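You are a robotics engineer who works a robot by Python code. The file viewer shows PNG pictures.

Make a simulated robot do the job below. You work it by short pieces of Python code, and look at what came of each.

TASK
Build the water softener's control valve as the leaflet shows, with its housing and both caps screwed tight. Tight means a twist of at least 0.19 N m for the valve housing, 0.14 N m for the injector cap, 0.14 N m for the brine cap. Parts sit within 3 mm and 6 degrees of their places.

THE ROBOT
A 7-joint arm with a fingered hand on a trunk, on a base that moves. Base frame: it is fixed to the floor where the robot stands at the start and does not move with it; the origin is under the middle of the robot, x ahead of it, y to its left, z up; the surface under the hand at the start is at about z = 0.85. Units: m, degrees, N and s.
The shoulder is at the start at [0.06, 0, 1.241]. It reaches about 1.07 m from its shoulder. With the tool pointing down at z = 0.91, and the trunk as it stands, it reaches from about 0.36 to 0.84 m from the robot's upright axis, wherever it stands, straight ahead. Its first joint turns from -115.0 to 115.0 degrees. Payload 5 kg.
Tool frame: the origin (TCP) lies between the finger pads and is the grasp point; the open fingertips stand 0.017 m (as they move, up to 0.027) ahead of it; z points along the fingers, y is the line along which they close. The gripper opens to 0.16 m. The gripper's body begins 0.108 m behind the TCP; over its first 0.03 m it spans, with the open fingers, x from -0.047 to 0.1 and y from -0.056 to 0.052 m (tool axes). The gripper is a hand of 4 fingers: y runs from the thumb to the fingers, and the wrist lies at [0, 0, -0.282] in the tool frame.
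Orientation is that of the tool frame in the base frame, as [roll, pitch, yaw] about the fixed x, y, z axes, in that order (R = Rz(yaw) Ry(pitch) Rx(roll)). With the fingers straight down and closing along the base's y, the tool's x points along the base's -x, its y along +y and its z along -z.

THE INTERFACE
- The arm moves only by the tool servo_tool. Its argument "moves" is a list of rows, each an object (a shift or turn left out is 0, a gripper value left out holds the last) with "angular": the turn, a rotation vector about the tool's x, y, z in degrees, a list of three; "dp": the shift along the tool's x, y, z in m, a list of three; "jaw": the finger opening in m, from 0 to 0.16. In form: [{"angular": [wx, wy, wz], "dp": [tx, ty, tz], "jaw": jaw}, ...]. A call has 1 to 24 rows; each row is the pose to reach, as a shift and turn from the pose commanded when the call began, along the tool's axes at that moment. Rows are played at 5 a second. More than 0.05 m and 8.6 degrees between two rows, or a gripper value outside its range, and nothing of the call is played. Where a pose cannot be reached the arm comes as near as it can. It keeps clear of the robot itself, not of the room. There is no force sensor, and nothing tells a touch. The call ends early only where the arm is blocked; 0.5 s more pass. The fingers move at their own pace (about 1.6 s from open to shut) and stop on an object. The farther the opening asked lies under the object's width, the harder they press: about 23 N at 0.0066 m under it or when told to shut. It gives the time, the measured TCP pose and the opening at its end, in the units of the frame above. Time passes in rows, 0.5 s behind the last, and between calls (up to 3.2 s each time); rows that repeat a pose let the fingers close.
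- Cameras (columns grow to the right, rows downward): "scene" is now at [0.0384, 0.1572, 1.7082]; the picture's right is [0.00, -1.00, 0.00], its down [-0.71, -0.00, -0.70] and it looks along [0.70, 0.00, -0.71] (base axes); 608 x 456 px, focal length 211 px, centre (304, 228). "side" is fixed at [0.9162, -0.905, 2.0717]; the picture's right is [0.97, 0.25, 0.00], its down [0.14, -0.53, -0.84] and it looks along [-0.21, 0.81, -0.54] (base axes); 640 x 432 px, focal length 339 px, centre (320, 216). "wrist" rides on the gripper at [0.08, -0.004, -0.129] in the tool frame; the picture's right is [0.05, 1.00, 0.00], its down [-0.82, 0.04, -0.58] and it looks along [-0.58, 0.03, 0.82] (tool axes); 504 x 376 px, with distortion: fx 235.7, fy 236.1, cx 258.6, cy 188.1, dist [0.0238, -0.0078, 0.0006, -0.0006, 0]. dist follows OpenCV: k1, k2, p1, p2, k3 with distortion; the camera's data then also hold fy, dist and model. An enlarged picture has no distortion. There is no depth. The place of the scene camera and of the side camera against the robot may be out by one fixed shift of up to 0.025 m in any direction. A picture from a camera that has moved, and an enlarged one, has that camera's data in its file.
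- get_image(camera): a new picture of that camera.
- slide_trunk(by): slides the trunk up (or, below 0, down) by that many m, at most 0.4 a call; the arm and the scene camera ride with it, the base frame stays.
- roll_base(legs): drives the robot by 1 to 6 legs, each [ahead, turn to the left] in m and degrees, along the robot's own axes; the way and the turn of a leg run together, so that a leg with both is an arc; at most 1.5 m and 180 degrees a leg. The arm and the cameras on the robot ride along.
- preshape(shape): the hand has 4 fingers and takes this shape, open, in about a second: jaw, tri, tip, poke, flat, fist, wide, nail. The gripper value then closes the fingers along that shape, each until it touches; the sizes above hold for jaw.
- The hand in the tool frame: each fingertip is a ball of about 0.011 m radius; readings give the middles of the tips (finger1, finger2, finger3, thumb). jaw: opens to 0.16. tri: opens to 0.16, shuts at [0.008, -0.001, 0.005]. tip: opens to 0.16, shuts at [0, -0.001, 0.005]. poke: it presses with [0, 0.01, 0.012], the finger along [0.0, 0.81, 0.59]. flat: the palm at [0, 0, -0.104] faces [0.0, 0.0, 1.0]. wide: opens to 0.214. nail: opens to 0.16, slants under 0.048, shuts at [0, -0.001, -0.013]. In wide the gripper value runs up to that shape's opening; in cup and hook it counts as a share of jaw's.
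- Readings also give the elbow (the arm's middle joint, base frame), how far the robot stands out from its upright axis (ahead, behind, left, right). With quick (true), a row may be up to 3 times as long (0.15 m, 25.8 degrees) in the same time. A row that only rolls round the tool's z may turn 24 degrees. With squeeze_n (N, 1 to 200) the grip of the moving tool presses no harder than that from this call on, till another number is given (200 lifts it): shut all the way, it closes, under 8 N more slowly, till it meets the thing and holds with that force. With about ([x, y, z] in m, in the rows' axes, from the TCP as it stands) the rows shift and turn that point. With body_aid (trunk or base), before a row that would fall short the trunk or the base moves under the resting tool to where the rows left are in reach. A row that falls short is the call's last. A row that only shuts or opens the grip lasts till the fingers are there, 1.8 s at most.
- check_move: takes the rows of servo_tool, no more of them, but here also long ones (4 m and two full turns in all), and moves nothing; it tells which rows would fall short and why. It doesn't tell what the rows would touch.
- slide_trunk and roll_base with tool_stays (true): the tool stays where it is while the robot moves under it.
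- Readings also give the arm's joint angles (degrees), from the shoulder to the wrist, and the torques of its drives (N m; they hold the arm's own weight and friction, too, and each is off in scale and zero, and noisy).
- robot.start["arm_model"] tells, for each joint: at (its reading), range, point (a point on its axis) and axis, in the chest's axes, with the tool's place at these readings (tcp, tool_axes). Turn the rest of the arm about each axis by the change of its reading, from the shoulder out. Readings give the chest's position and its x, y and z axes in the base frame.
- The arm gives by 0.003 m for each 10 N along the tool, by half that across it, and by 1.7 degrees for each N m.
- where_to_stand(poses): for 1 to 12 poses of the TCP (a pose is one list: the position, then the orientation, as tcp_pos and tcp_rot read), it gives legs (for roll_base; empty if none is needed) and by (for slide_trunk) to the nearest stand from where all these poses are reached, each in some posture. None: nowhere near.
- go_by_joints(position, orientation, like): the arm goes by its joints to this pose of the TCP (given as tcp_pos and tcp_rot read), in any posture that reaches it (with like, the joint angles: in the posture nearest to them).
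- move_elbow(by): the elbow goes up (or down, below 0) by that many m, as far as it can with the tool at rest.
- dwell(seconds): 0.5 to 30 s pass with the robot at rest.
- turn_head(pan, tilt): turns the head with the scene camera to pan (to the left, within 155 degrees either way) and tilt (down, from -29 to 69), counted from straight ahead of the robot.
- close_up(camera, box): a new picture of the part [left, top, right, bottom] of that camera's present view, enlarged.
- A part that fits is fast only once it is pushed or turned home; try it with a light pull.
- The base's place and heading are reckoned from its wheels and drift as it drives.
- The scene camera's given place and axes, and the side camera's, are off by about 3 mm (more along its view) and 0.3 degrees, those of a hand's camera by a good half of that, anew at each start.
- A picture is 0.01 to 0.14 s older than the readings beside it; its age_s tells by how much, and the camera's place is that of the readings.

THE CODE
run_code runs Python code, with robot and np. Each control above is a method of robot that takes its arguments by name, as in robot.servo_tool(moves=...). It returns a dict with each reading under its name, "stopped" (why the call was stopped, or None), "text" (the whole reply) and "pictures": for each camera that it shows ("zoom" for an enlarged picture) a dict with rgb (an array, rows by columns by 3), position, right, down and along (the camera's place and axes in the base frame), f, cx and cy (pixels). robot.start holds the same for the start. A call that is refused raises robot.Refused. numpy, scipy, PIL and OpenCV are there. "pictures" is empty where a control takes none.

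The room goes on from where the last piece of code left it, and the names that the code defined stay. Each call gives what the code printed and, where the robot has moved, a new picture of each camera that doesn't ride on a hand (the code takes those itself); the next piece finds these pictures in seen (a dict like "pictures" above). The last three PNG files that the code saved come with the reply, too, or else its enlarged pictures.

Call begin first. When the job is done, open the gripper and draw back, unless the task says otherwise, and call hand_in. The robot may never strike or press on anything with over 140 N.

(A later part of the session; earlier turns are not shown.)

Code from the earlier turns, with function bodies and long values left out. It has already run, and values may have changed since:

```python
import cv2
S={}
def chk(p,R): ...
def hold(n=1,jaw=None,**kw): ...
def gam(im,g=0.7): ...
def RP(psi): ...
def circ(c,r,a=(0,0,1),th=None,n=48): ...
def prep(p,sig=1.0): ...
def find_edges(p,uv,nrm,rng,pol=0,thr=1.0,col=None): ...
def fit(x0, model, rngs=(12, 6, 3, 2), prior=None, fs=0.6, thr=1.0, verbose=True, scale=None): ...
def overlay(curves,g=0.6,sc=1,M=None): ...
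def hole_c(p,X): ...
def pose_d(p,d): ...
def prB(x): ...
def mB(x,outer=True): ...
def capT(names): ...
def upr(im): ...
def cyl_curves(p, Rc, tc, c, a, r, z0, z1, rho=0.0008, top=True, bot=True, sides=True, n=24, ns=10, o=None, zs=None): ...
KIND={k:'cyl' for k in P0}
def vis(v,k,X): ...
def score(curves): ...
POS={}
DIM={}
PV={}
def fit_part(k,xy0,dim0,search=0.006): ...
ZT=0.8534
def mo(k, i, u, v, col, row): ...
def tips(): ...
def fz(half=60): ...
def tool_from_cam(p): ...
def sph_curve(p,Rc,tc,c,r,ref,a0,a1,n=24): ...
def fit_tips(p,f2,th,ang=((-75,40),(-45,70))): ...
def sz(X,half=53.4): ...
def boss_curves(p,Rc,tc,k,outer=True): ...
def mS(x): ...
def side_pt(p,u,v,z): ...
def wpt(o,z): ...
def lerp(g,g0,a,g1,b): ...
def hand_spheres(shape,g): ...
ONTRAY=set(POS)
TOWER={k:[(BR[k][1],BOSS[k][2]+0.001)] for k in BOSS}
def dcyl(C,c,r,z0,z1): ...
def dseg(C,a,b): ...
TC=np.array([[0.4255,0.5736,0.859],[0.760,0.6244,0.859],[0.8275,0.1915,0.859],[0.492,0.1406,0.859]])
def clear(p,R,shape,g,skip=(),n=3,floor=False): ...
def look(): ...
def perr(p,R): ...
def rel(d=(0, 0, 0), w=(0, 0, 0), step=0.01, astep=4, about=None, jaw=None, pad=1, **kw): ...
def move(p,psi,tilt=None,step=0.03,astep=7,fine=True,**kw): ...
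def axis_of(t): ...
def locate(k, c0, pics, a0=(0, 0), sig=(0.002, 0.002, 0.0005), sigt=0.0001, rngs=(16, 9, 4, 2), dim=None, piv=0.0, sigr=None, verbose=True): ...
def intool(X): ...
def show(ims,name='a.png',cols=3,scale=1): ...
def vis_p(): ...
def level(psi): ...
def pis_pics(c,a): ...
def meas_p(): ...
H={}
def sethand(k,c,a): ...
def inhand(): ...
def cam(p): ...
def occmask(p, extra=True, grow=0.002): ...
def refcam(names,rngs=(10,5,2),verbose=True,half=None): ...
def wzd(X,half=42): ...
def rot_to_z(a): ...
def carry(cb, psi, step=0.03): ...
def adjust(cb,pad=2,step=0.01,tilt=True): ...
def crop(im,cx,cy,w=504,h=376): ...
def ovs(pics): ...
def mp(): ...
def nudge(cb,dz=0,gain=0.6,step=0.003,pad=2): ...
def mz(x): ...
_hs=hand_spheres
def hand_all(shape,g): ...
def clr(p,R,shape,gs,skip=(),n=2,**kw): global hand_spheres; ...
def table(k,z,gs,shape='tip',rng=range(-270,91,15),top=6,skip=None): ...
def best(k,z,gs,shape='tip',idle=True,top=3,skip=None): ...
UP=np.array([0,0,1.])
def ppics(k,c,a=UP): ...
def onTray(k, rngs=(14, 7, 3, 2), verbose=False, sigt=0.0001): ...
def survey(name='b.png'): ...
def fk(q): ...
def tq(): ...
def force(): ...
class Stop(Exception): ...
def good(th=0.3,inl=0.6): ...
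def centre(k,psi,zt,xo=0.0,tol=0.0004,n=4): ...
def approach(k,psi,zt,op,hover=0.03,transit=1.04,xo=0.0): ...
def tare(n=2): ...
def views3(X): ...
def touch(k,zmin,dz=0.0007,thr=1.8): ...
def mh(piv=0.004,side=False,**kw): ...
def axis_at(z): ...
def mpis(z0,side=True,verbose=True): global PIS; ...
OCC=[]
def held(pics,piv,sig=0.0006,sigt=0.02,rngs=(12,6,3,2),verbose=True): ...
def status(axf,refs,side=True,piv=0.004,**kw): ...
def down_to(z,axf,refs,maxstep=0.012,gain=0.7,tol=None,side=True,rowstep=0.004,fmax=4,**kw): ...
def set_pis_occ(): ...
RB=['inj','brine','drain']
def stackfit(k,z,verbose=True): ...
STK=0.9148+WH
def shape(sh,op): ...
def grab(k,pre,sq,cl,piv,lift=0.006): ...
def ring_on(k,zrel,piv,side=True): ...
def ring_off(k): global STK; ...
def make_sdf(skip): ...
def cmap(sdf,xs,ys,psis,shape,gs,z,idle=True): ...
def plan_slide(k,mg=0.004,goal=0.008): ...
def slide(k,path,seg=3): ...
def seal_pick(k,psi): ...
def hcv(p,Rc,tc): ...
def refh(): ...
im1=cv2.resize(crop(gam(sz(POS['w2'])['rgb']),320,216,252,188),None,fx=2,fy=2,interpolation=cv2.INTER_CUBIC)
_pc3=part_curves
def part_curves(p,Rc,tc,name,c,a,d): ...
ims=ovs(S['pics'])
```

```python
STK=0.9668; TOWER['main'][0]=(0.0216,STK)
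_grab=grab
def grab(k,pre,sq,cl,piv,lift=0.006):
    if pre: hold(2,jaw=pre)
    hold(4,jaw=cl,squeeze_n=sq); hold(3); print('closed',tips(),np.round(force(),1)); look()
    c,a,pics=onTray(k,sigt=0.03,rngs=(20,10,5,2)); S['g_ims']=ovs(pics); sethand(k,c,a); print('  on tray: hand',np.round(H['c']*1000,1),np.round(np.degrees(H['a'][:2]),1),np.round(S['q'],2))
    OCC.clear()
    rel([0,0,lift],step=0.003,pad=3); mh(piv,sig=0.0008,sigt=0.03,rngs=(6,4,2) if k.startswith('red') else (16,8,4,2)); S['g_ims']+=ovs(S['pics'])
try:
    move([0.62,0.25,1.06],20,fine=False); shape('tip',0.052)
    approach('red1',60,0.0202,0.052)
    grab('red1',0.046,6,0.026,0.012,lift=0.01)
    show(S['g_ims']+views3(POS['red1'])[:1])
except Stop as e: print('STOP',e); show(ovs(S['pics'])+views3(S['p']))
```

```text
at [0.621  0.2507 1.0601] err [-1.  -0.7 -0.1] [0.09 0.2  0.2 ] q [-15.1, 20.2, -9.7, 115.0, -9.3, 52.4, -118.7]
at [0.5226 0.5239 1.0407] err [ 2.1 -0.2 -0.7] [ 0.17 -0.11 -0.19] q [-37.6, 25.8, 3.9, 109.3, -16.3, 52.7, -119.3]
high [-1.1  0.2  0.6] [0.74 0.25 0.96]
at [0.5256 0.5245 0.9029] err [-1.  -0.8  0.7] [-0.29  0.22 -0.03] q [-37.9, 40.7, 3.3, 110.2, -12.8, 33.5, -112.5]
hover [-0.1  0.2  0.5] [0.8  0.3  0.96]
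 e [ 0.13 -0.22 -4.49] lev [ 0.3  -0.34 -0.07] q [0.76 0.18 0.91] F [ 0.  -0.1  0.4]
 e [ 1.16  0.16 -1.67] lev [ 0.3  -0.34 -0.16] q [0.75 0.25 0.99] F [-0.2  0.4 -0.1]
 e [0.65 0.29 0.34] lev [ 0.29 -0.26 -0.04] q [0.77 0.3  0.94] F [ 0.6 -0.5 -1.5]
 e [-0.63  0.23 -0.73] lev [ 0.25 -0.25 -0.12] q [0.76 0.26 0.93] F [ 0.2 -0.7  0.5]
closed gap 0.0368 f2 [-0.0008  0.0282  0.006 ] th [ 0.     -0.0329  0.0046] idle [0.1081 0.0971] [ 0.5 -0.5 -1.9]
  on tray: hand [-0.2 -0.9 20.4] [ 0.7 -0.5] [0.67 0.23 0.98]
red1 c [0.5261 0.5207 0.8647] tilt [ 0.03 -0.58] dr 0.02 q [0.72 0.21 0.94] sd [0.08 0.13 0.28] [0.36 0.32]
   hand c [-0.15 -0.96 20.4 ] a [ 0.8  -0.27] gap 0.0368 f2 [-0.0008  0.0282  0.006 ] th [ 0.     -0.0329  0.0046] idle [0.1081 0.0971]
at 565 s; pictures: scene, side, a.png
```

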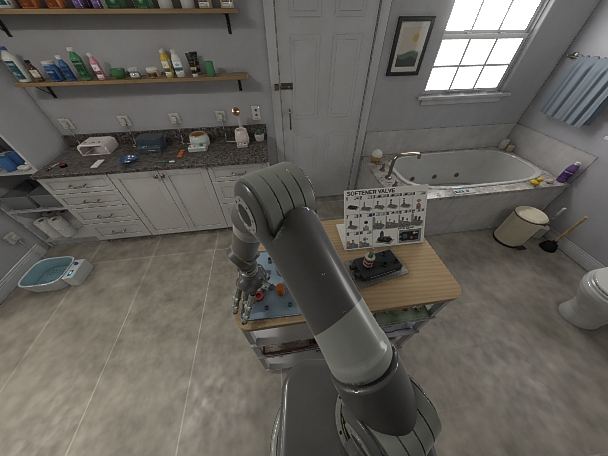

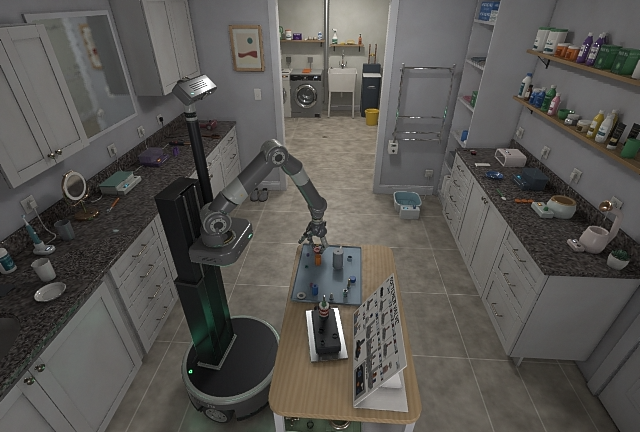

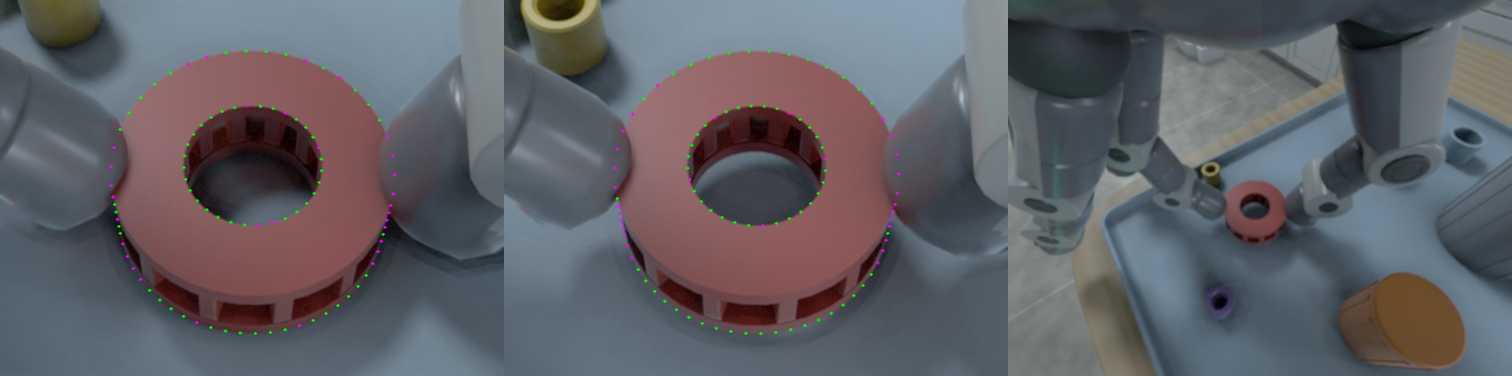

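```python
try:
    ring_on('red1',STK+0.003,0.012); ring_off('red1'); ims=S['r_ims'][-3:]
    move([0.55,0.19,1.06],-10,fine=False); move([0.55,0.19,0.98],-10,fine=False)
    pw=wzd(POS['w4'],100); c,a,pics=onTray('w4',verbose=True)
    Rc,tc=cam(pw); cv=[(pw,Rc,tc,np.linspace(TC[i],TC[(i+1)%4],100)+[0,0,0.003],None,{}) for i in range(4)]
    show(ims+[upr(o) for o in overlay(cv)],cols=2)
except Stop as e: print('STOP',e); show(ovs(S['pics'])+views3(S['p']))
for psi in list(range(-125,-70,5))+list(range(60,105,5)): print(psi,clr(np.r_[POS['w4'][:2],ZT+0.020],RP(psi),'tip',[0.046,0.036],skip=['w4'],n=3))
```

```text
red1 c [0.5258 0.5228 0.9137] tilt [-0.24 -1.68] dr -0.00 q [0.54 0.25 0.92] sd [0.1  0.16 0.29] [0.57 0.71]
   hand c [-0.55 -0.88 20.76] a [ 1.84 -0.52] gap 0.0368 f2 [-0.0008  0.0282  0.006 ] th [ 0.     -0.0329  0.0046] idle [0.1081 0.0971]
at [0.6762 0.055  1.0759] err [ 3.7 -0.6 -0.2] [-0.    0.07  0.15] q [0.2, 28.4, -18.6, 100.6, -7.5, 63.4, -127.6]
red1 c [0.676  0.0539 1.0553] tilt [0.64 0.38] dr -0.00 q [0.57 0.24 0.94] sd [0.17 0.08 0.29] [0.62 0.69]
   hand c [-0.42 -0.93 20.6 ] a [ 1.13 -0.13] gap 0.0369 f2 [-0.0008  0.0282  0.006 ] th [ 0.     -0.0319  0.0043] idle [0.1081 0.0971]
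at [0.6804 0.055  1.048 ] err [-0.7 -0.9  0.6] [-0.09 -0.14  0.17] q [1.3, 30.9, -17.4, 101.0, -4.9, 59.6, -127.5]
ref ['inj', 'brine', 'drain'] [ 0.32  0.17 -0.03 -0.21  0.34 -0.07] q [0.61 0.13 0.97]
piston c [0.6795 0.052  0.8957] tilt [0.26 0.08] dr -0.01 q [0.3  0.31 0.95] sd [0.29 0.29 0.28] [0.24 0.27]
z 1.0276 e [-0.4  -2.06] tilt [ 0.1 -0.4] hand [-0.3 -0.9 20.5] [ 1.1 -0.4] F [0.  0.3 0.7] q [0.39 0.29 0.9 ] [0.62 0.13 0.95]
z 1.0153 e [-0.21 -0.12] tilt [ 0.2 -0.6] hand [-0.5 -0.9 20.8] [ 1.  -0.5] F [-0.5 -0.  -0.7] q [0.45 0.38 0.85] [0.52 0.14 0.93]
z 1.0033 e [-0.79  0.64] tilt [ 0.1 -0.5] hand [-0.5 -0.9 20.7] [ 1.2 -0.5] F [ 0.1  0.3 -1.6] q [0.41 0.32 0.88] [0.55 0.14 0.91]
z 0.9910 e [-0.02  0.08] tilt [ 0.5 -0.6] hand [-0.5 -0.9 20.8] [ 0.7 -0.6] F [ 0.3  0.4 -0.8] q [0.45 0.21 0.9 ] [0.53 0.14 0.9 ]
z 0.9868 e [-0.97 -0.05] tilt [ 0.6 -0.8] hand [-0.4 -0.8 20.7] [ 0.6 -0.8] F [ 1.  -0.3 -1.8] q [0.68 0.16 0.9 ] [0.56 0.14 0.91]
z 0.9817 e [-0.16  0.63] tilt [ 0.6 -0.9] hand [-0.4 -0.8 20.7] [ 0.6 -0.8] F [ 0.7  0.  -0.4] q [0.64 0.15 0.95] [0.54 0.12 0.93]
z 0.9784 e [-0.02 -0.02] tilt [ 0.2 -0.5] hand [-0.4 -0.8 20.8] [ 0.5 -0.9] F [0.  0.5 0.5] q [0.58 0.11 0.92] [0.58 0.16 0.9 ]
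z 0.9700 e [0.07 0.47] tilt [-0.  -0.5] hand [-0.4 -0.8 20.8] [ 0.8 -1. ] F [ 0.8  0.2 -1.1] q [0.39 0.23 0.86] [0.58 0.13 0.92]
ref ['inj', 'brine', 'drain'] [ 0.7  -0.54  0.23 -0.38 -0.11 -0.33] q [0.55 0.15 0.93]
piston c [0.6795 0.0519 0.8958] tilt [-0.05  0.59] dr 0.04 q [0.57 0.25 0.78] sd [0.27 0.27 0.25] [0.18 0.15]
red1 c [0.6799 0.0526 0.9666] tilt [-0.04 -0.26] dr 0.04 q [0.52 0.34 0.93] sd [0.14 0.07 0.23] [0.86 0.52]
expected z 0.9668
at [0.5508 0.1895 1.0589] err [-0.8  0.5  1.1] [ 0.3  -0.04 -0.26] q [-16.7, 11.6, -18.1, 128.1, -7.3, 47.5, -95.7]
at [0.5526 0.1903 0.9813] err [-2.6 -0.3 -1.3] [-0.09  0.16  0.43] q [-14.5, 21.7, -16.4, 129.9, 4.0, 34.2, -98.3]
w4 c [0.5362 0.1788 0.8531] tilt [0. 0.] dr -0.00 q [0.71 0.21 0.98] sd [0.08 0.04 0.31] [0.01 0.01]
-125 [(-3, 'body', 'f30'), (-2, 'rim', 'f20'), (32, 'Tmain', 'f30')]
-120 [(-4, 'rim', 'f1in'), (2, 'body', 'f30'), (29, 'Tmain', 'f30')]
-115 [(-4, 'rim', 'f1in'), (7, 'body', 'f30'), (27, 'bluecap', 'f1in')]
-110 [(1, 'rim', 'f1in'), (13, 'body', 'f30'), (18, 'throat', 'f10')]
-105 [(4, 'rim', 'th0'), (8, 'throat', 'f10'), (16, 'bluecap', 'f1in')]
-100 [(0, 'throat', 'f10'), (4, 'rim', 'th0'), (10, 'bluecap', 'f1in')]
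-95 [(-4, 'throat', 'f10'), (3, 'rim', 'th0'), (5, 'bluecap', 'f1in')]
-90 [(0, 'throat', 'f10'), (1, 'bluecap', 'f1in'), (2, 'rim', 'f3in')]
-85 [(-4, 'rim', 'f3in'), (-3, 'bluecap', 'f1in'), (8, 'throat', 'f10')]
-80 [(-5, 'bluecap', 'f1in'), (-4, 'rim', 'f3in'), (12, 'throat', 'f30')]
-75 [(-8, 'bluecap', 'f21'), (1, 'rim', 'f3in'), (3, 'throat', 'f30')]
60 [(-4, 'rim', 'f3in'), (32, 'bluecap', 'th1'), (63, 'body', 'th2')]
65 [(0, 'rim', 'th0'), (28, 'bluecap', 'th1'), (67, 'body', 'th2')]
70 [(2, 'rim', 'th0'), (24, 'bluecap', 'th1'), (69, 'pink', 'th0')]
75 [(4, 'rim', 'th0'), (20, 'bluecap', 'th1'), (67, 'pink', 'th0')]
80 [(4, 'rim', 'f20'), (15, 'bluecap', 'th1'), (64, 'pink', 'th0')]
85 [(3, 'rim', 'f20'), (11, 'bluecap', 'th1'), (61, 'pink', 'th0')]
90 [(3, 'rim', 'f20'), (6, 'bluecap', 'th1'), (59, 'pink', 'th0')]
95 [(1, 'bluecap', 'th1'), (3, 'rim', 'f20'), (55, 'pink', 'th1')]
100 [(-4, 'bluecap', 'th1'), (3, 'rim', 'f20'), (52, 'pink', 'th1')]
at 592 s; pictures: scene, side, a.png
```

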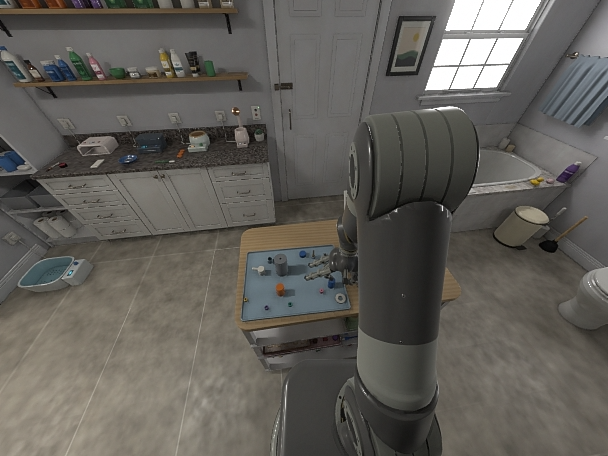

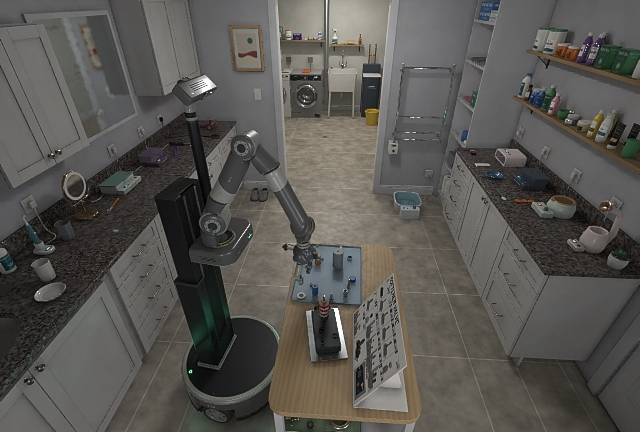

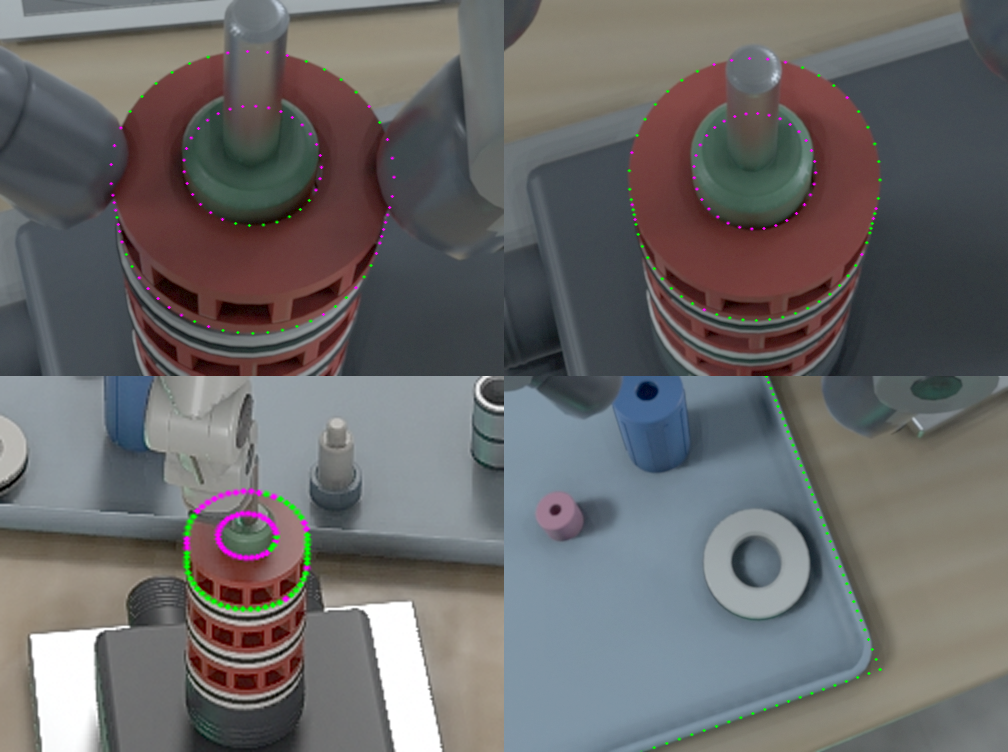

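```python
STK=0.9808; TOWER['main'][0]=(0.0216,STK)
TC[0,0]+=0.0015; TC[3,0]+=0.0015
_cmap=cmap
def cmap(sdf,xs,ys,psis,shape,gs,z,idle=True):
    if shape=='tip':
        Hs=np.vstack([_hs(shape,g)[0] for g in gs]+[np.array([[x,110,-3,11.5],[x,101,-29,12]])/1000 for x in(30,-30)]); Hs=np.unique(np.round(Hs,4),axis=0)
        P=np.stack(np.meshgrid(xs,ys,[z],indexing='ij'),-1)[:,:,0]
        return np.stack([(sdf(P[:,:,None,:]+(Hs[:,:3]@RP(ps).T))-Hs[:,3]).min(-1) for ps in psis],-1)
    return _cmap(sdf,xs,ys,psis,shape,gs,z,idle)
res4=plan_slide('w4',mg=0.002,goal=0.009); print(res4)
chk(np.r_[POS['w4'][:2],ZT+0.02],RP(77))
```

```text
(array([[ 0.5366,  0.1789, 75.    ,  0.0038,  0.0069],
       [ 0.5416,  0.1839, 75.    ,  0.0074,  0.0111],
       [ 0.5416,  0.1889, 70.    ,  0.0089,  0.016 ],
       [ 0.5416,  0.1939, 65.    ,  0.0105,  0.0207],
       [ 0.5416,  0.1939, 60.    ,  0.0064,  0.0207],
       [ 0.5466,  0.1989, 55.    ,  0.0032,  0.0165],
       [ 0.5516,  0.2039, 50.    ,  0.0099,  0.0103],
       [ 0.5466,  0.2089, 45.    ,  0.0114,  0.0143],
       [ 0.5416,  0.2139, 40.    ,  0.0136,  0.0188],
       [ 0.5366,  0.2189, 35.    ,  0.0129,  0.0189],
       [ 0.5316,  0.2239, 35.    ,  0.0162,  0.0182],
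       [ 0.5266,  0.2289, 35.    ,  0.0154,  0.0186],
       [ 0.5266,  0.2339, 35.    ,  0.0156,  0.0157]]), np.int64(-10), np.float64(0.010088930860161782))
every row is in reach
fingertips at the last pose, as now bent (base frame): [[0.407, 0.176, 0.887], [0.5, 0.185, 0.865], [0.422, 0.234, 0.885], [0.574, 0.169, 0.868]]
at 592 s; pictures: scene, side
```

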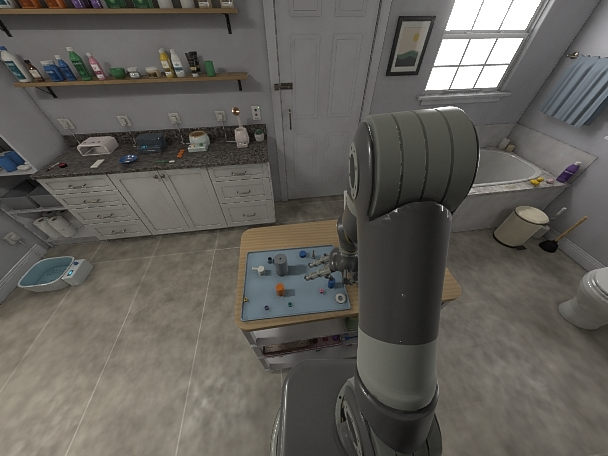

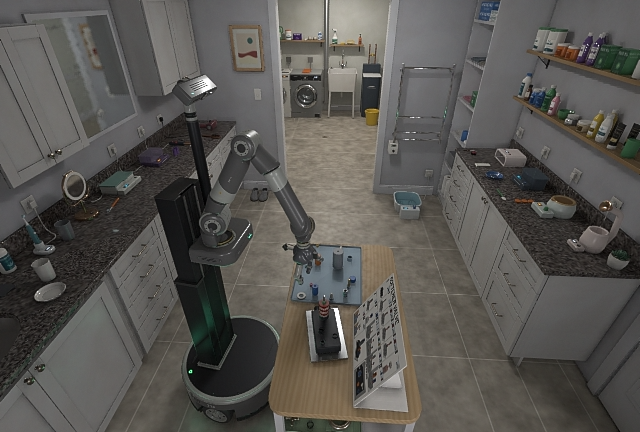

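```python
path=np.array([[0.5366,0.1789,76,0,0],[0.5416,0.189,72,0,0],[0.545,0.198,58,0,0],[0.547,0.208,46,0,0],[0.537,0.220,36,0,0],[0.527,0.235,35,0,0]])
def slide(k,path,seg=1):
    hold(4,jaw=0.033,squeeze_n=2.5); hold(2); look(); print(tips())
    c,a,pics=onTray(k); t0=intool(c); print('hand',np.round(t0*1000,1)); z0=0.0202
    for x,y,psi,_,_ in path[1:]:
        c,a,pics=onTray(k); e=np.array([x-c[0],y-c[1],np.clip((z0-intool(c)[2])*0.7,-0.001,0.001)])
        rel(e,level(psi),step=0.003,astep=3,pad=1); S['psi']=psi
        POS[k]=np.r_[(S['p']+S['R']@t0)[:2],ZT]; c,a,pics=onTray(k,rngs=(25,12,6,3)); S['pics']=pics; POS[k]=np.r_[c[:2],ZT]; F=force()
        print(' at',POS[k],'hand',np.round(intool(c)*1000,1),'F',np.round(F,1),np.round(S['q'],2),S['r']['finger_gap']); good()
        if np.linalg.norm((intool(c)-t0)[:2])>0.004 or np.linalg.norm(F)>9: raise Stop('slid off')
    hold(3,jaw=0.050,squeeze_n=200); rel([0,0,0.025],step=0.006)
    c,a,pics=onTray(k,rngs=(25,12,6,3)); S['pics']=pics; POS[k]=np.r_[c[:2],ZT]; print('now',POS[k]); rel([0,0,0.15],step=0.025)
try:
    approach('w4',76,0.0202,0.047,transit=1.0); ims=ovs(S['pics'])+views3(POS['w4'])
    slide('w4',path)
    best('w4',ZT+0.001,[0.047,0.036],'nail')
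except Stop as e: print('STOP',e); ims=[]
show(ims+ovs(S['pics'])+views3(POS['w4']))
```

```text
at [0.5528 0.1915 1.0001] err [-0.6 -1.  -0.1] [ 0.28 -0.1  -0.12] q [-16.0, 19.6, -17.6, 129.4, 0.7, 37.7, -96.9]
at [0.5344 0.1771 0.9982] err [2.2 1.8 1.8] [-0.47  0.03 -0.07] q [7.4, 17.2, 5.3, 132.5, -11.2, 35.2, -173.7]
high [-1.5 -0.2 -0.4] [0.7  0.31 0.95]
at [0.5378 0.1779 0.902 ] err [-1.2  1.   1.6] [ 0.05  0.06 -0.02] q [13.1, 32.2, 12.0, 131.7, -26.6, 20.5, -151.7]
hover [-0.3 -0.6 -1.1] [0.64 0.3  0.84]
 e [ 0.54  0.41 -5.95] lev [ 0.05  0.18 -0.11] q [0.6  0.28 0.79] F [ 0.2 -0.2 -0.1]
 e [ 0.35 -0.67 -1.09] lev [ 0.1   0.12 -0.12] q [0.66 0.22 0.79] F [0.5 0.8 1. ]
 e [ 0.35 -0.69 -0.07] lev [ 0.08  0.11 -0.09] q [0.7  0.24 0.75] F [-0.4  0.6 -0.1]
 e [0.21 0.17 0.22] lev [-0.02  0.2  -0.09] q [0.65 0.24 0.75] F [-0.3  0.5  1.4]
gap 0.0370 f2 [0.     0.026  0.0059] th [-0.0004 -0.0303  0.0041] idle [0.1132 0.1127]
hand [-0.2 -0.8 20.1]
 at [0.5405 0.1878 0.8534] hand [ 0.8 -1.  21.2] F [-0.2  0.9 -0.3] [0.66 0.23 0.81] 0.0351
 at [0.544  0.1978 0.8534] hand [ 1.3 -0.8 21.1] F [-1.   0.6  1.4] [0.62 0.22 0.84] 0.0333
 at [0.5469 0.206  0.8534] hand [ 1.8 -1.1 20.2] F [-0.3  0.1  5. ] [0.64 0.3  0.8 ] 0.0333
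 at [0.5373 0.222  0.8534] hand [ 1.5 -1.  20.1] F [1.  0.3 3.3] [0.64 0.3  0.84] 0.0344
 at [0.5284 0.2327 0.8534] hand [ 1.4 -1.2 20.3] F [ 1.  -1.1  7.2] [0.61 0.29 0.84] 0.0342
now [0.5278 0.2329 0.8534]
w4 nail idle-in -10: 11 rim/th1 | 5: 8 rim/th1 | 35: 5 rim/f1in
at 619 s; pictures: scene, side, a.png
```

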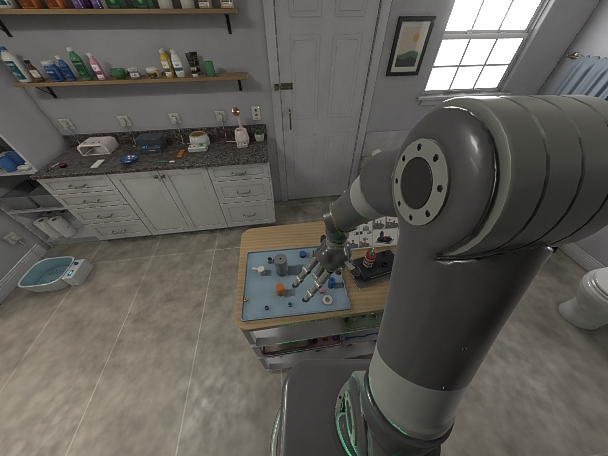

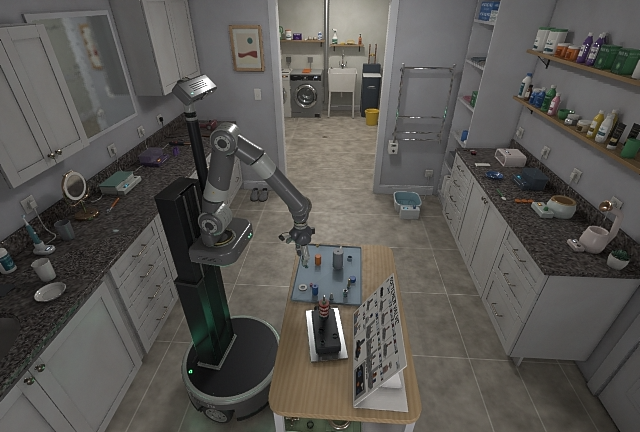

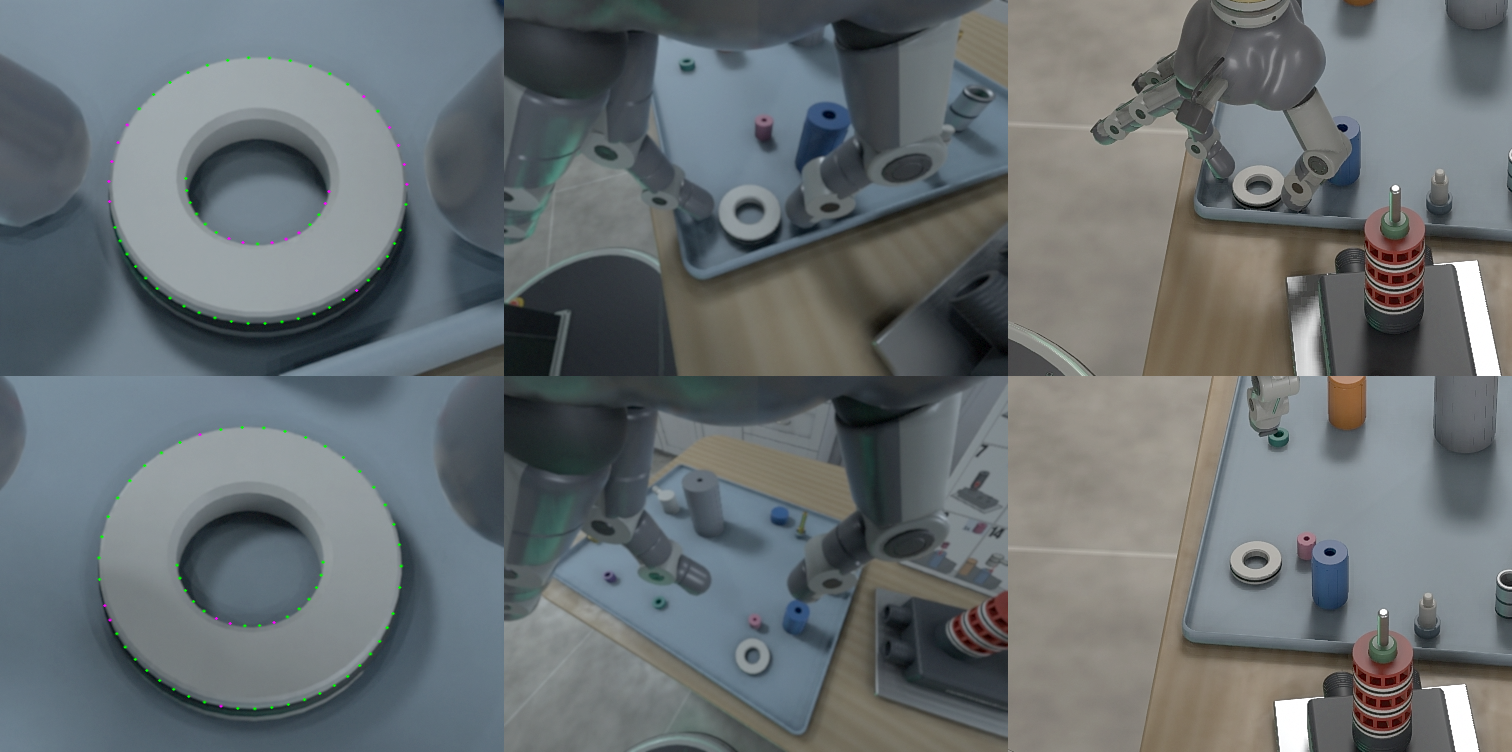

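```python
def ring_on(k,zrel,piv,side=True):
    ONTRAY.discard(k)
    rel([0,0,0.05],step=0.008); mh(piv,sig=0.001,sigt=0.05); rel([0,0,1.06-inhand()[0][2]],step=0.02)
    carry(axis_at(1.055),0); mh(piv,sig=0.001,sigt=0.05)
    carry(axis_at(1.028),0,step=0.01)
    refcam(RB); set_pis_occ(); tare(2)
    c,a,e,_,_,_=status(axis_at,RB,piv=piv,sig=0.001,sigt=0.03)
    if np.linalg.norm(e)>0.005: raise Stop('off')
    down_to(0.9915,axis_at,RB,tol=0.0007,piv=piv); S['r_ims']=ovs(S['pics'])
    down_to(zrel,axis_at,RB,maxstep=0.005,piv=piv,side=False); S['r_ims']+=ovs(S['pics'])
try:
    seal_pick('w4',-10); good(0.45,0.7)
except Stop as e: print('STOP',e); show(ovs(S['pics'])+views3(S['p']))
```

```text
at [0.5273 0.2329 1.0422] err [ 0.5  0.1 -2.2] [-0.08  0.14  0.12] q [-6.9, 10.8, -0.7, 132.2, -10.9, 42.7, -82.8]
high [-0.2  0.6 -0.3] [0.72 0.2  1.  ]
at [0.5271 0.2337 0.888 ] err [ 0.7 -0.8  1.3] [0.02 0.24 0.13] q [-6.8, 33.4, -0.7, 132.7, -2.5, 15.8, -77.1]
hover [ 0.1  1.9 -0.7] [0.72 0.31 1.  ]
 e [-0.37  0.61 -5.2 ] lev [-0.04 -0.33  0.09] q [0.74 0.21 0.85] F [-0.2  0.6  1.3]
 e [-0.64  0.45 -0.65] lev [ 0.07 -0.28  0.01] q [0.69 0.13 0.93] F [ 0.   1.  -1.7]
 e [-0.69 -0.56 -0.47] lev [-0.04 -0.36  0.13] q [0.76 0.15 0.92] F [ 0.1  0.9 -0.1]
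 e [ 0.34 -0.67  0.6 ] lev [ 0.01 -0.31  0.02] q [0.72 0.22 0.9 ] F [ 0.3  0.3 -1.2]
closed gap 0.0347 f2 [ 0.0003  0.0277 -0.0118] th [ 0.0006 -0.0293 -0.0135] idle [0.109  0.1101] [1.1 3.7 9.1]
  on tray: hand [-0.4  0.3  3.2] [0.3 1.6] [0.59 0.27 0.94]
w4 c [0.5278 0.2354 0.8582] tilt [0.45 3.29] dr -0.03 q [0.64 0.22 0.88] sd [0.23 0.05 0.38] [0.37 0.39]
   hand c [-0.29  0.76  3.45] a [0.47 3.9 ] gap 0.0339 f2 [ 0.0003  0.0277 -0.0118] th [ 0.0006 -0.0293 -0.0135] idle [0.1026 0.1039]
w4 c [0.5286 0.2352 0.8679] tilt [0.46 4.1 ] dr -0.02 q [0.59 0.28 0.85] sd [0.26 0.06 0.42] [0.4  0.45]
   hand c [-0.33  0.75  3.55] a [0.49 3.94] gap 0.0339 f2 [ 0.0003  0.0277 -0.0118] th [ 0.0006 -0.0293 -0.0135] idle [0.101  0.1007]
at 639 s; pictures: scene, side, a.png
```

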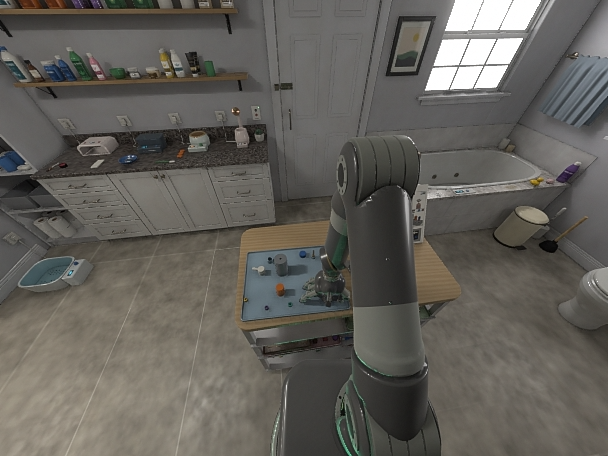

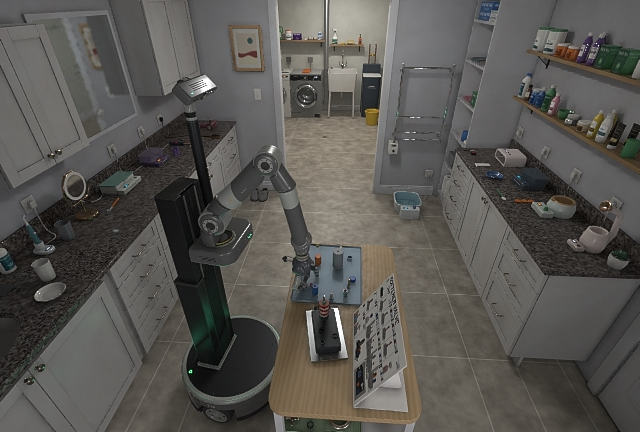

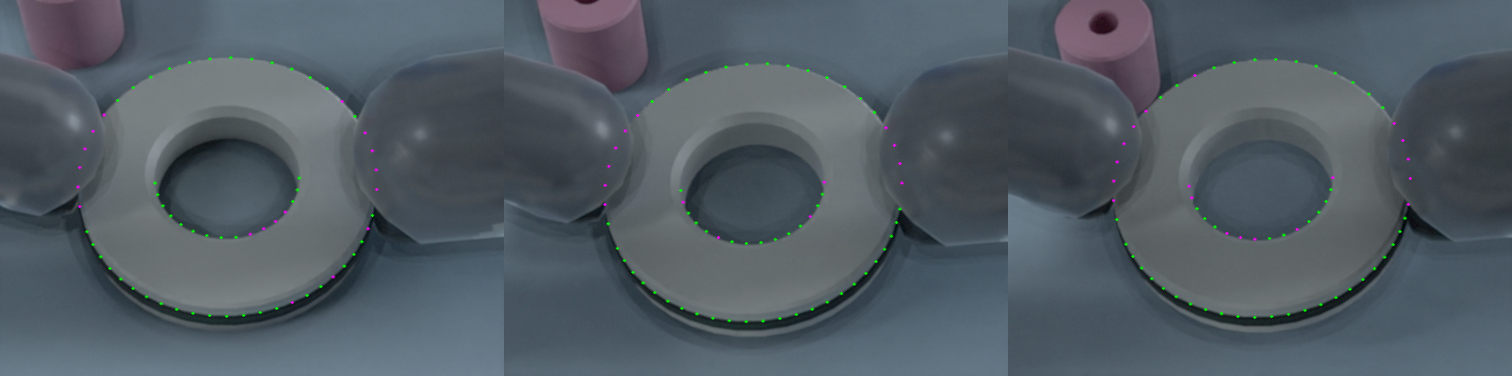

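```python
try:
    ring_on('w4',STK+0.002,0.004)
    hold(3,jaw=0.047,squeeze_n=200); hold(2); H.clear()
    rel([0,0,0.02],step=0.006); rel([0,0,1.05-S['p'][2]],step=0.015)
    refcam(RB); c,a=stackfit('w4',STK); S['r_ims']+=ovs(S['pics']); show(S['r_ims'],cols=3)
    STK+=0.008; TOWER['main'][0]=(0.0216,STK)
except Stop as e: print('STOP',e); show(ovs(S['pics'])+views3(S['p']))
for sh in ['tip','jaw']: best('house',ZT+0.092,[0.075,0.05],sh,top=10)
```

```text
w4 c [0.5293 0.2357 0.9169] tilt [0.71 4.29] dr -0.00 q [0.46 0.14 0.92] sd [0.28 0.07 0.44] [0.46 0.42]
   hand c [-0.31  0.75  3.48] a [0.37 4.2 ] gap 0.0339 f2 [ 0.0003  0.0277 -0.0118] th [ 0.0006 -0.0293 -0.0135] idle [0.101  0.1007]
at [0.6826 0.0541 1.0604] err [-3.4 -1.6 -2. ] [ 0.02  0.18 -0.01] q [13.7, 29.2, -4.4, 100.2, -8.8, 61.2, -126.9]
w4 c [0.6829 0.0551 1.0566] tilt [ 0.49 -1.28] dr -0.02 q [0.54 0.21 0.95] sd [0.26 0.07 0.42] [0.39 0.43]
   hand c [-0.39  0.76  3.86] a [-0.29  2.91] gap 0.0339 f2 [ 0.0003  0.0277 -0.0118] th [ 0.0006 -0.0293 -0.0135] idle [0.0994 0.1003]
at [0.6791 0.0513 1.0309] err [-0.1  1.   0.9] [-0.2  -0.08  0.04] q [13.7, 30.9, -4.3, 102.3, -7.6, 55.7, -125.2]
ref ['inj', 'brine', 'drain'] [ 0.3   0.42  0.31 -0.3   0.58 -0.78] q [0.63 0.15 0.93]
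z 1.0276 e [-0.58  0.62] tilt [-0.7  0.6] hand [-0.6  0.6  3.8] [0.5 3.7] F [-0.3 -0.2 -0.3] q [0.35 0.27 0.79] [0.58 0.15 0.94]
z 1.0150 e [0.85 0.76] tilt [-0.8 -1.1] hand [-0.6 -0.4  4.4] [0.5 2.1] F [ 0.3 -0.1  1.6] q [0.41 0.41 0.89] [0.56 0.14 0.93]
z 1.0025 e [ 0.54 -0.46] tilt [-0.5 -0.6] hand [-0.6 -0.3  4.4] [0.6 1.7] F [ 0.2 -0.4  1.6] q [0.41 0.32 0.97] [0.57 0.14 0.91]
z 0.9920 e [ 0.01 -0.1 ] tilt [-0.3  0.4] hand [-0.8  0.1  4.5] [0.6 2.8] F [ 0.3 -0.2  1.6] q [0.41 0.33 0.92] [0.57 0.1  0.96]
z 0.9866 e [-0.41 -0.29] tilt [ 0.2 -0.2] hand [-0.6  0.2  4.4] [0.1 2.3] F [0.8 0.2 0.6] q [0.55 0.2  0.93] [0.57 0.13 0.93]
z 0.9824 e [ 0.3  -0.36] tilt [-0.3  0.2] hand [-0.6  0.1  4.1] [0.5 2.5] F [ 0.  -0.4  0.8] q [0.48 0.18 0.95] [0.59 0.15 0.93]
ref ['inj', 'brine', 'drain'] [ 0.02  0.39  0.22  0.11  0.47 -0.57] q [0.7  0.14 0.95]
w4 c [0.6796 0.0532 0.9799] tilt [-0.74 -0.06] dr 0.04 q [0.52 0.29 0.98] sd [0.13 0.07 0.23] [0.47 0.49]
house tip idle-in -265: 26 orange/f3in | -205: 54 elbow/th0 | -145: 52 elbow/th0 | -125: 53 brass/f30 | -45: 53 sockpiston/f1in | 5: 42 elbow/f1in | 40: 42 elbow/f3in
house jaw idle-in -260: 41 orange/f21 | -200: 51 orange/f30 | -130: 58 orange/th0 | -55: 51 elbow/f10 | 15: 48 elbow/f20 | 35: 44 elbow/f30 | 85: 42 orange/f11
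at 657 s; pictures: scene, side, a.png
```

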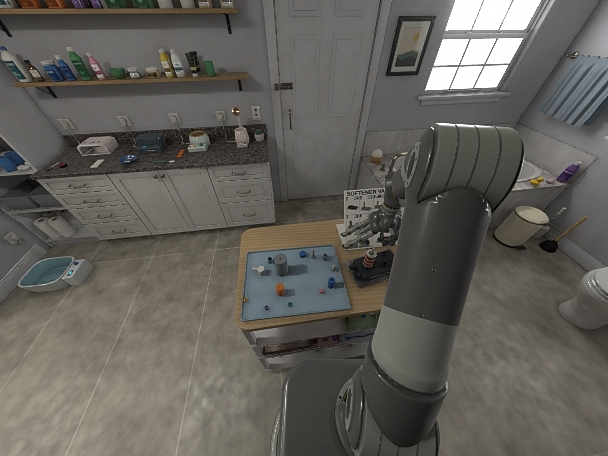

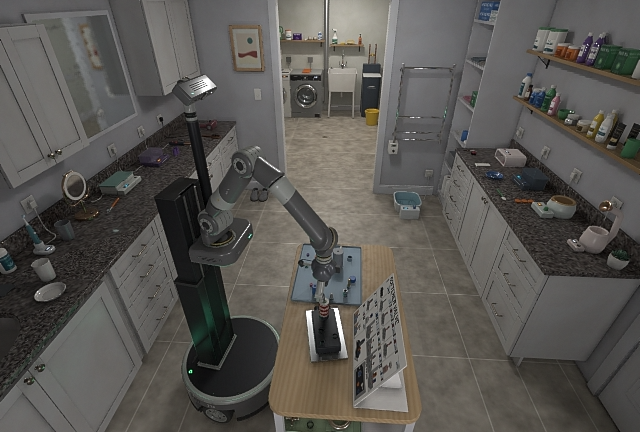

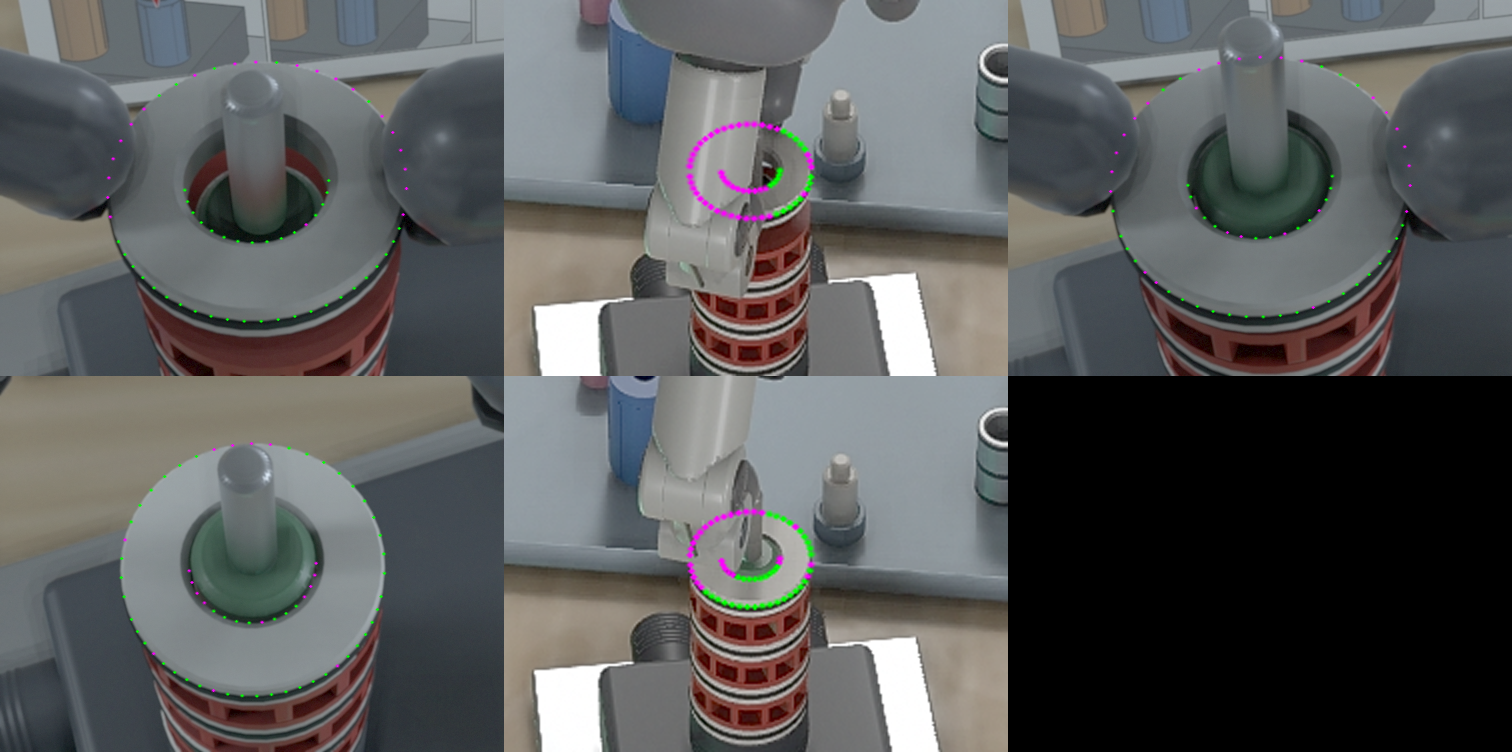

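```python
_pp=ppics
def ppics(k,c,a=UP):
    if k=='house':
        D=np.linalg.norm(c+a*0.10-S['w']['position']); return [wzd(c+a*0.10,max(42,236/D*0.036)),wzd(c+a*0.015,max(42,236/(D+0.07)*0.048))]
    return _pp(k,c,a)
try:
    move([0.66,0.25,1.08],10,fine=False); shape('tip',0.075)
    approach('house',10,0.095,0.075,hover=0.035,transit=1.06)
    print(np.round(S['q'],2)); show(ovs(S['pics'])+views3(POS['house'])[:1])
except Stop as e: print('STOP',e); show(ovs(S['pics'])+views3(S['p']))
```

```text
at [0.6602 0.2504 1.0799] err [-0.2 -0.4  0.1] [ 0.35 -0.26 -0.2 ] q [-6.4, 23.0, -0.2, 106.6, -16.1, 59.3, -107.7]
at [0.6608 0.441  1.0606] err [-0.  -2.3 -0.6] [ 0.03  0.12 -0.1 ] q [-23.3, 31.7, 2.5, 95.8, -18.1, 61.3, -88.2]
high [ 0.9  0.7 -0.6] [0.68 0.36 0.81]
at [0.6594 0.4396 0.9834] err [ 1.3 -0.8  0. ] [-0.05  0.12 -0.01] q [-22.8, 38.2, 2.9, 98.0, -15.9, 51.0, -84.6]
hover [ 0.5  1.7 -0.5] [0.44 0.34 0.81]
 e [-0.2   1.26 -5.76] lev [-0.07  0.01  0.01] q [0.44 0.23 0.84] F [ 0.  -0.4  0.7]
 e [-0.59 -0.2  -0.12] lev [-0.04 -0.01 -0.03] q [0.42 0.27 0.81] F [-0.4  0.5 -0. ]
 e [-0.53 -0.07 -0.22] lev [-0.04 -0.01 -0.03] q [0.4  0.25 0.76] F [-0.2  0.1  0.2]
 e [-0.58 -0.11 -0.13] lev [-0.04 -0.01 -0.03] q [0.4  0.19 0.83] F [-0.1  0.3  0.9]
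[0.4  0.19 0.83]
at 671 s; pictures: scene, side, a.png
```

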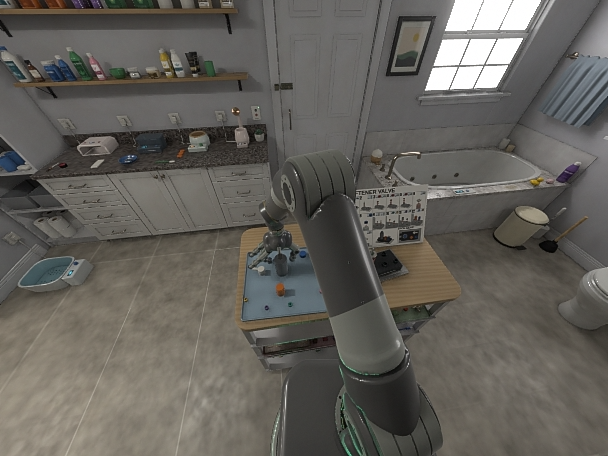

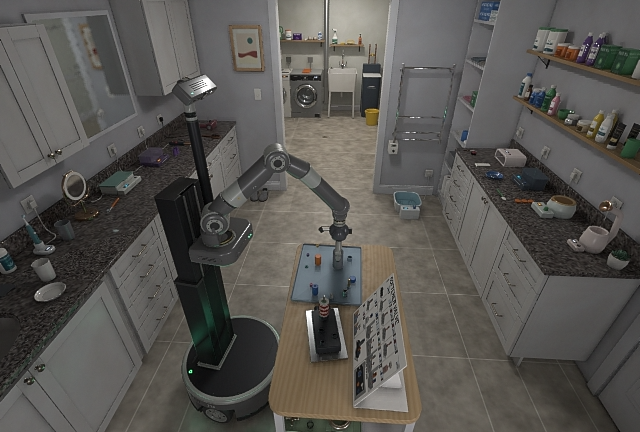

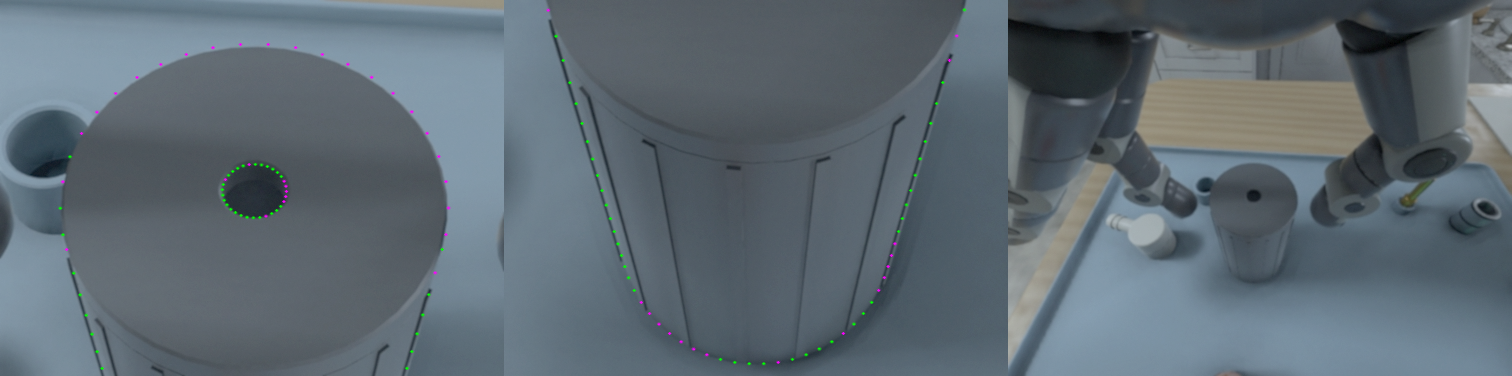

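```python
RIB={'house':0.0003,'orange':0.0003,'bluecap':0.0003,'knob':0.0003}
_pc4=part_curves
def part_curves(p,Rc,tc,name,c,a,d):
    out=_pc4(p,Rc,tc,name,c,a,d)
    if name in RIB:
        sd_=cyl_curves(p,Rc,tc,c,np.asarray(a,float),d[0]+RIB[name],0,d[1],top=False,bot=False,ns=len(out[2][3]),zs=(0.003,d[1]-0.007),o=dict(out[2][5],w=0.5))
        out[2:4]=sd_
    return out
def refit(k,extra=()):
    pics=PV[k]+list(extra); cams=[cam(p) for p in pics]
    x=np.r_[POS[k],DIM[k]]; x[3]-=0.0003 if k in RIB else 0; nd=len(x); x00=np.r_[x,np.zeros(3*len(pics))]
    grp=[0]*len(pics)
    def m1(x): return sum([part_curves(p,Rc,tc+x[nd+3*i:nd+3*i+3],k,x[:3],UP,x[3:nd]) for i,(p,(Rc,tc)) in enumerate(zip(pics,cams))],[])
    pr=lambda x: np.r_[x[nd:]/0.0005,(x[2]-ZT)/0.0002,(x[:nd]-x00[:nd])/0.02]
    x=fit(x00,m1,rngs=(8,5,3,2),prior=pr,scale=1e-3,verbose=False)
    POS[k]=np.r_[x[:2],ZT]; DIM[k]=x[3:nd]; print(k,len(pics),x[:3],np.round(DIM[k]*1000,2),np.round(S['q'],2)); return overlay(m1(x),M=S['M'])
o=refit('house',S['pics'])
for k in ['orange','bluecap','knob','yel','pur','teal','pink','screen']: refit(k)
c,a,pics=onTray('house',verbose=True); print(intool(c))
show([upr(i) for i in o[-2:]]+ovs(pics),cols=2)
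```

```text
house 8 [0.6606 0.4387 0.8532] [ 27.26 102.45   4.55] [0.67 0.4  0.8 ]
orange 6 [0.5537 0.4328 0.8535] [16.96 52.08] [0.76 0.26 0.95]
bluecap 5 [0.5964 0.2155 0.8535] [14.41 50.15  4.58] [0.8  0.4  0.87]
knob 3 [0.7577 0.348  0.8535] [16.4  19.35] [0.84 0.2  0.98]
yel 4 [0.5134 0.5738 0.8534] [ 7.02 13.78  4.23] [0.78 0.31 0.93]
pur 4 [0.4829 0.4816 0.8534] [ 7.94 13.67  4.22] [0.82 0.2  0.98]
teal 5 [0.5024 0.3873 0.8534] [9.22 7.88 4.26] [0.89 0.18 0.98]
pink 6 [0.5646 0.2582 0.8535] [ 7.97 17.6   2.36] [0.85 0.3  0.92]
screen 3 [0.74   0.2383 0.8535] [11.31 33.52  7.57] [0.75 0.36 0.78]
house c [0.6604 0.4385 0.8516] tilt [0. 0.] dr -0.00 q [0.43 0.54 0.71] sd [0.1  0.04 0.16] [0.01 0.01]
[ 0.0006 -0.0001  0.0951]
at 671 s; pictures: a.png
```

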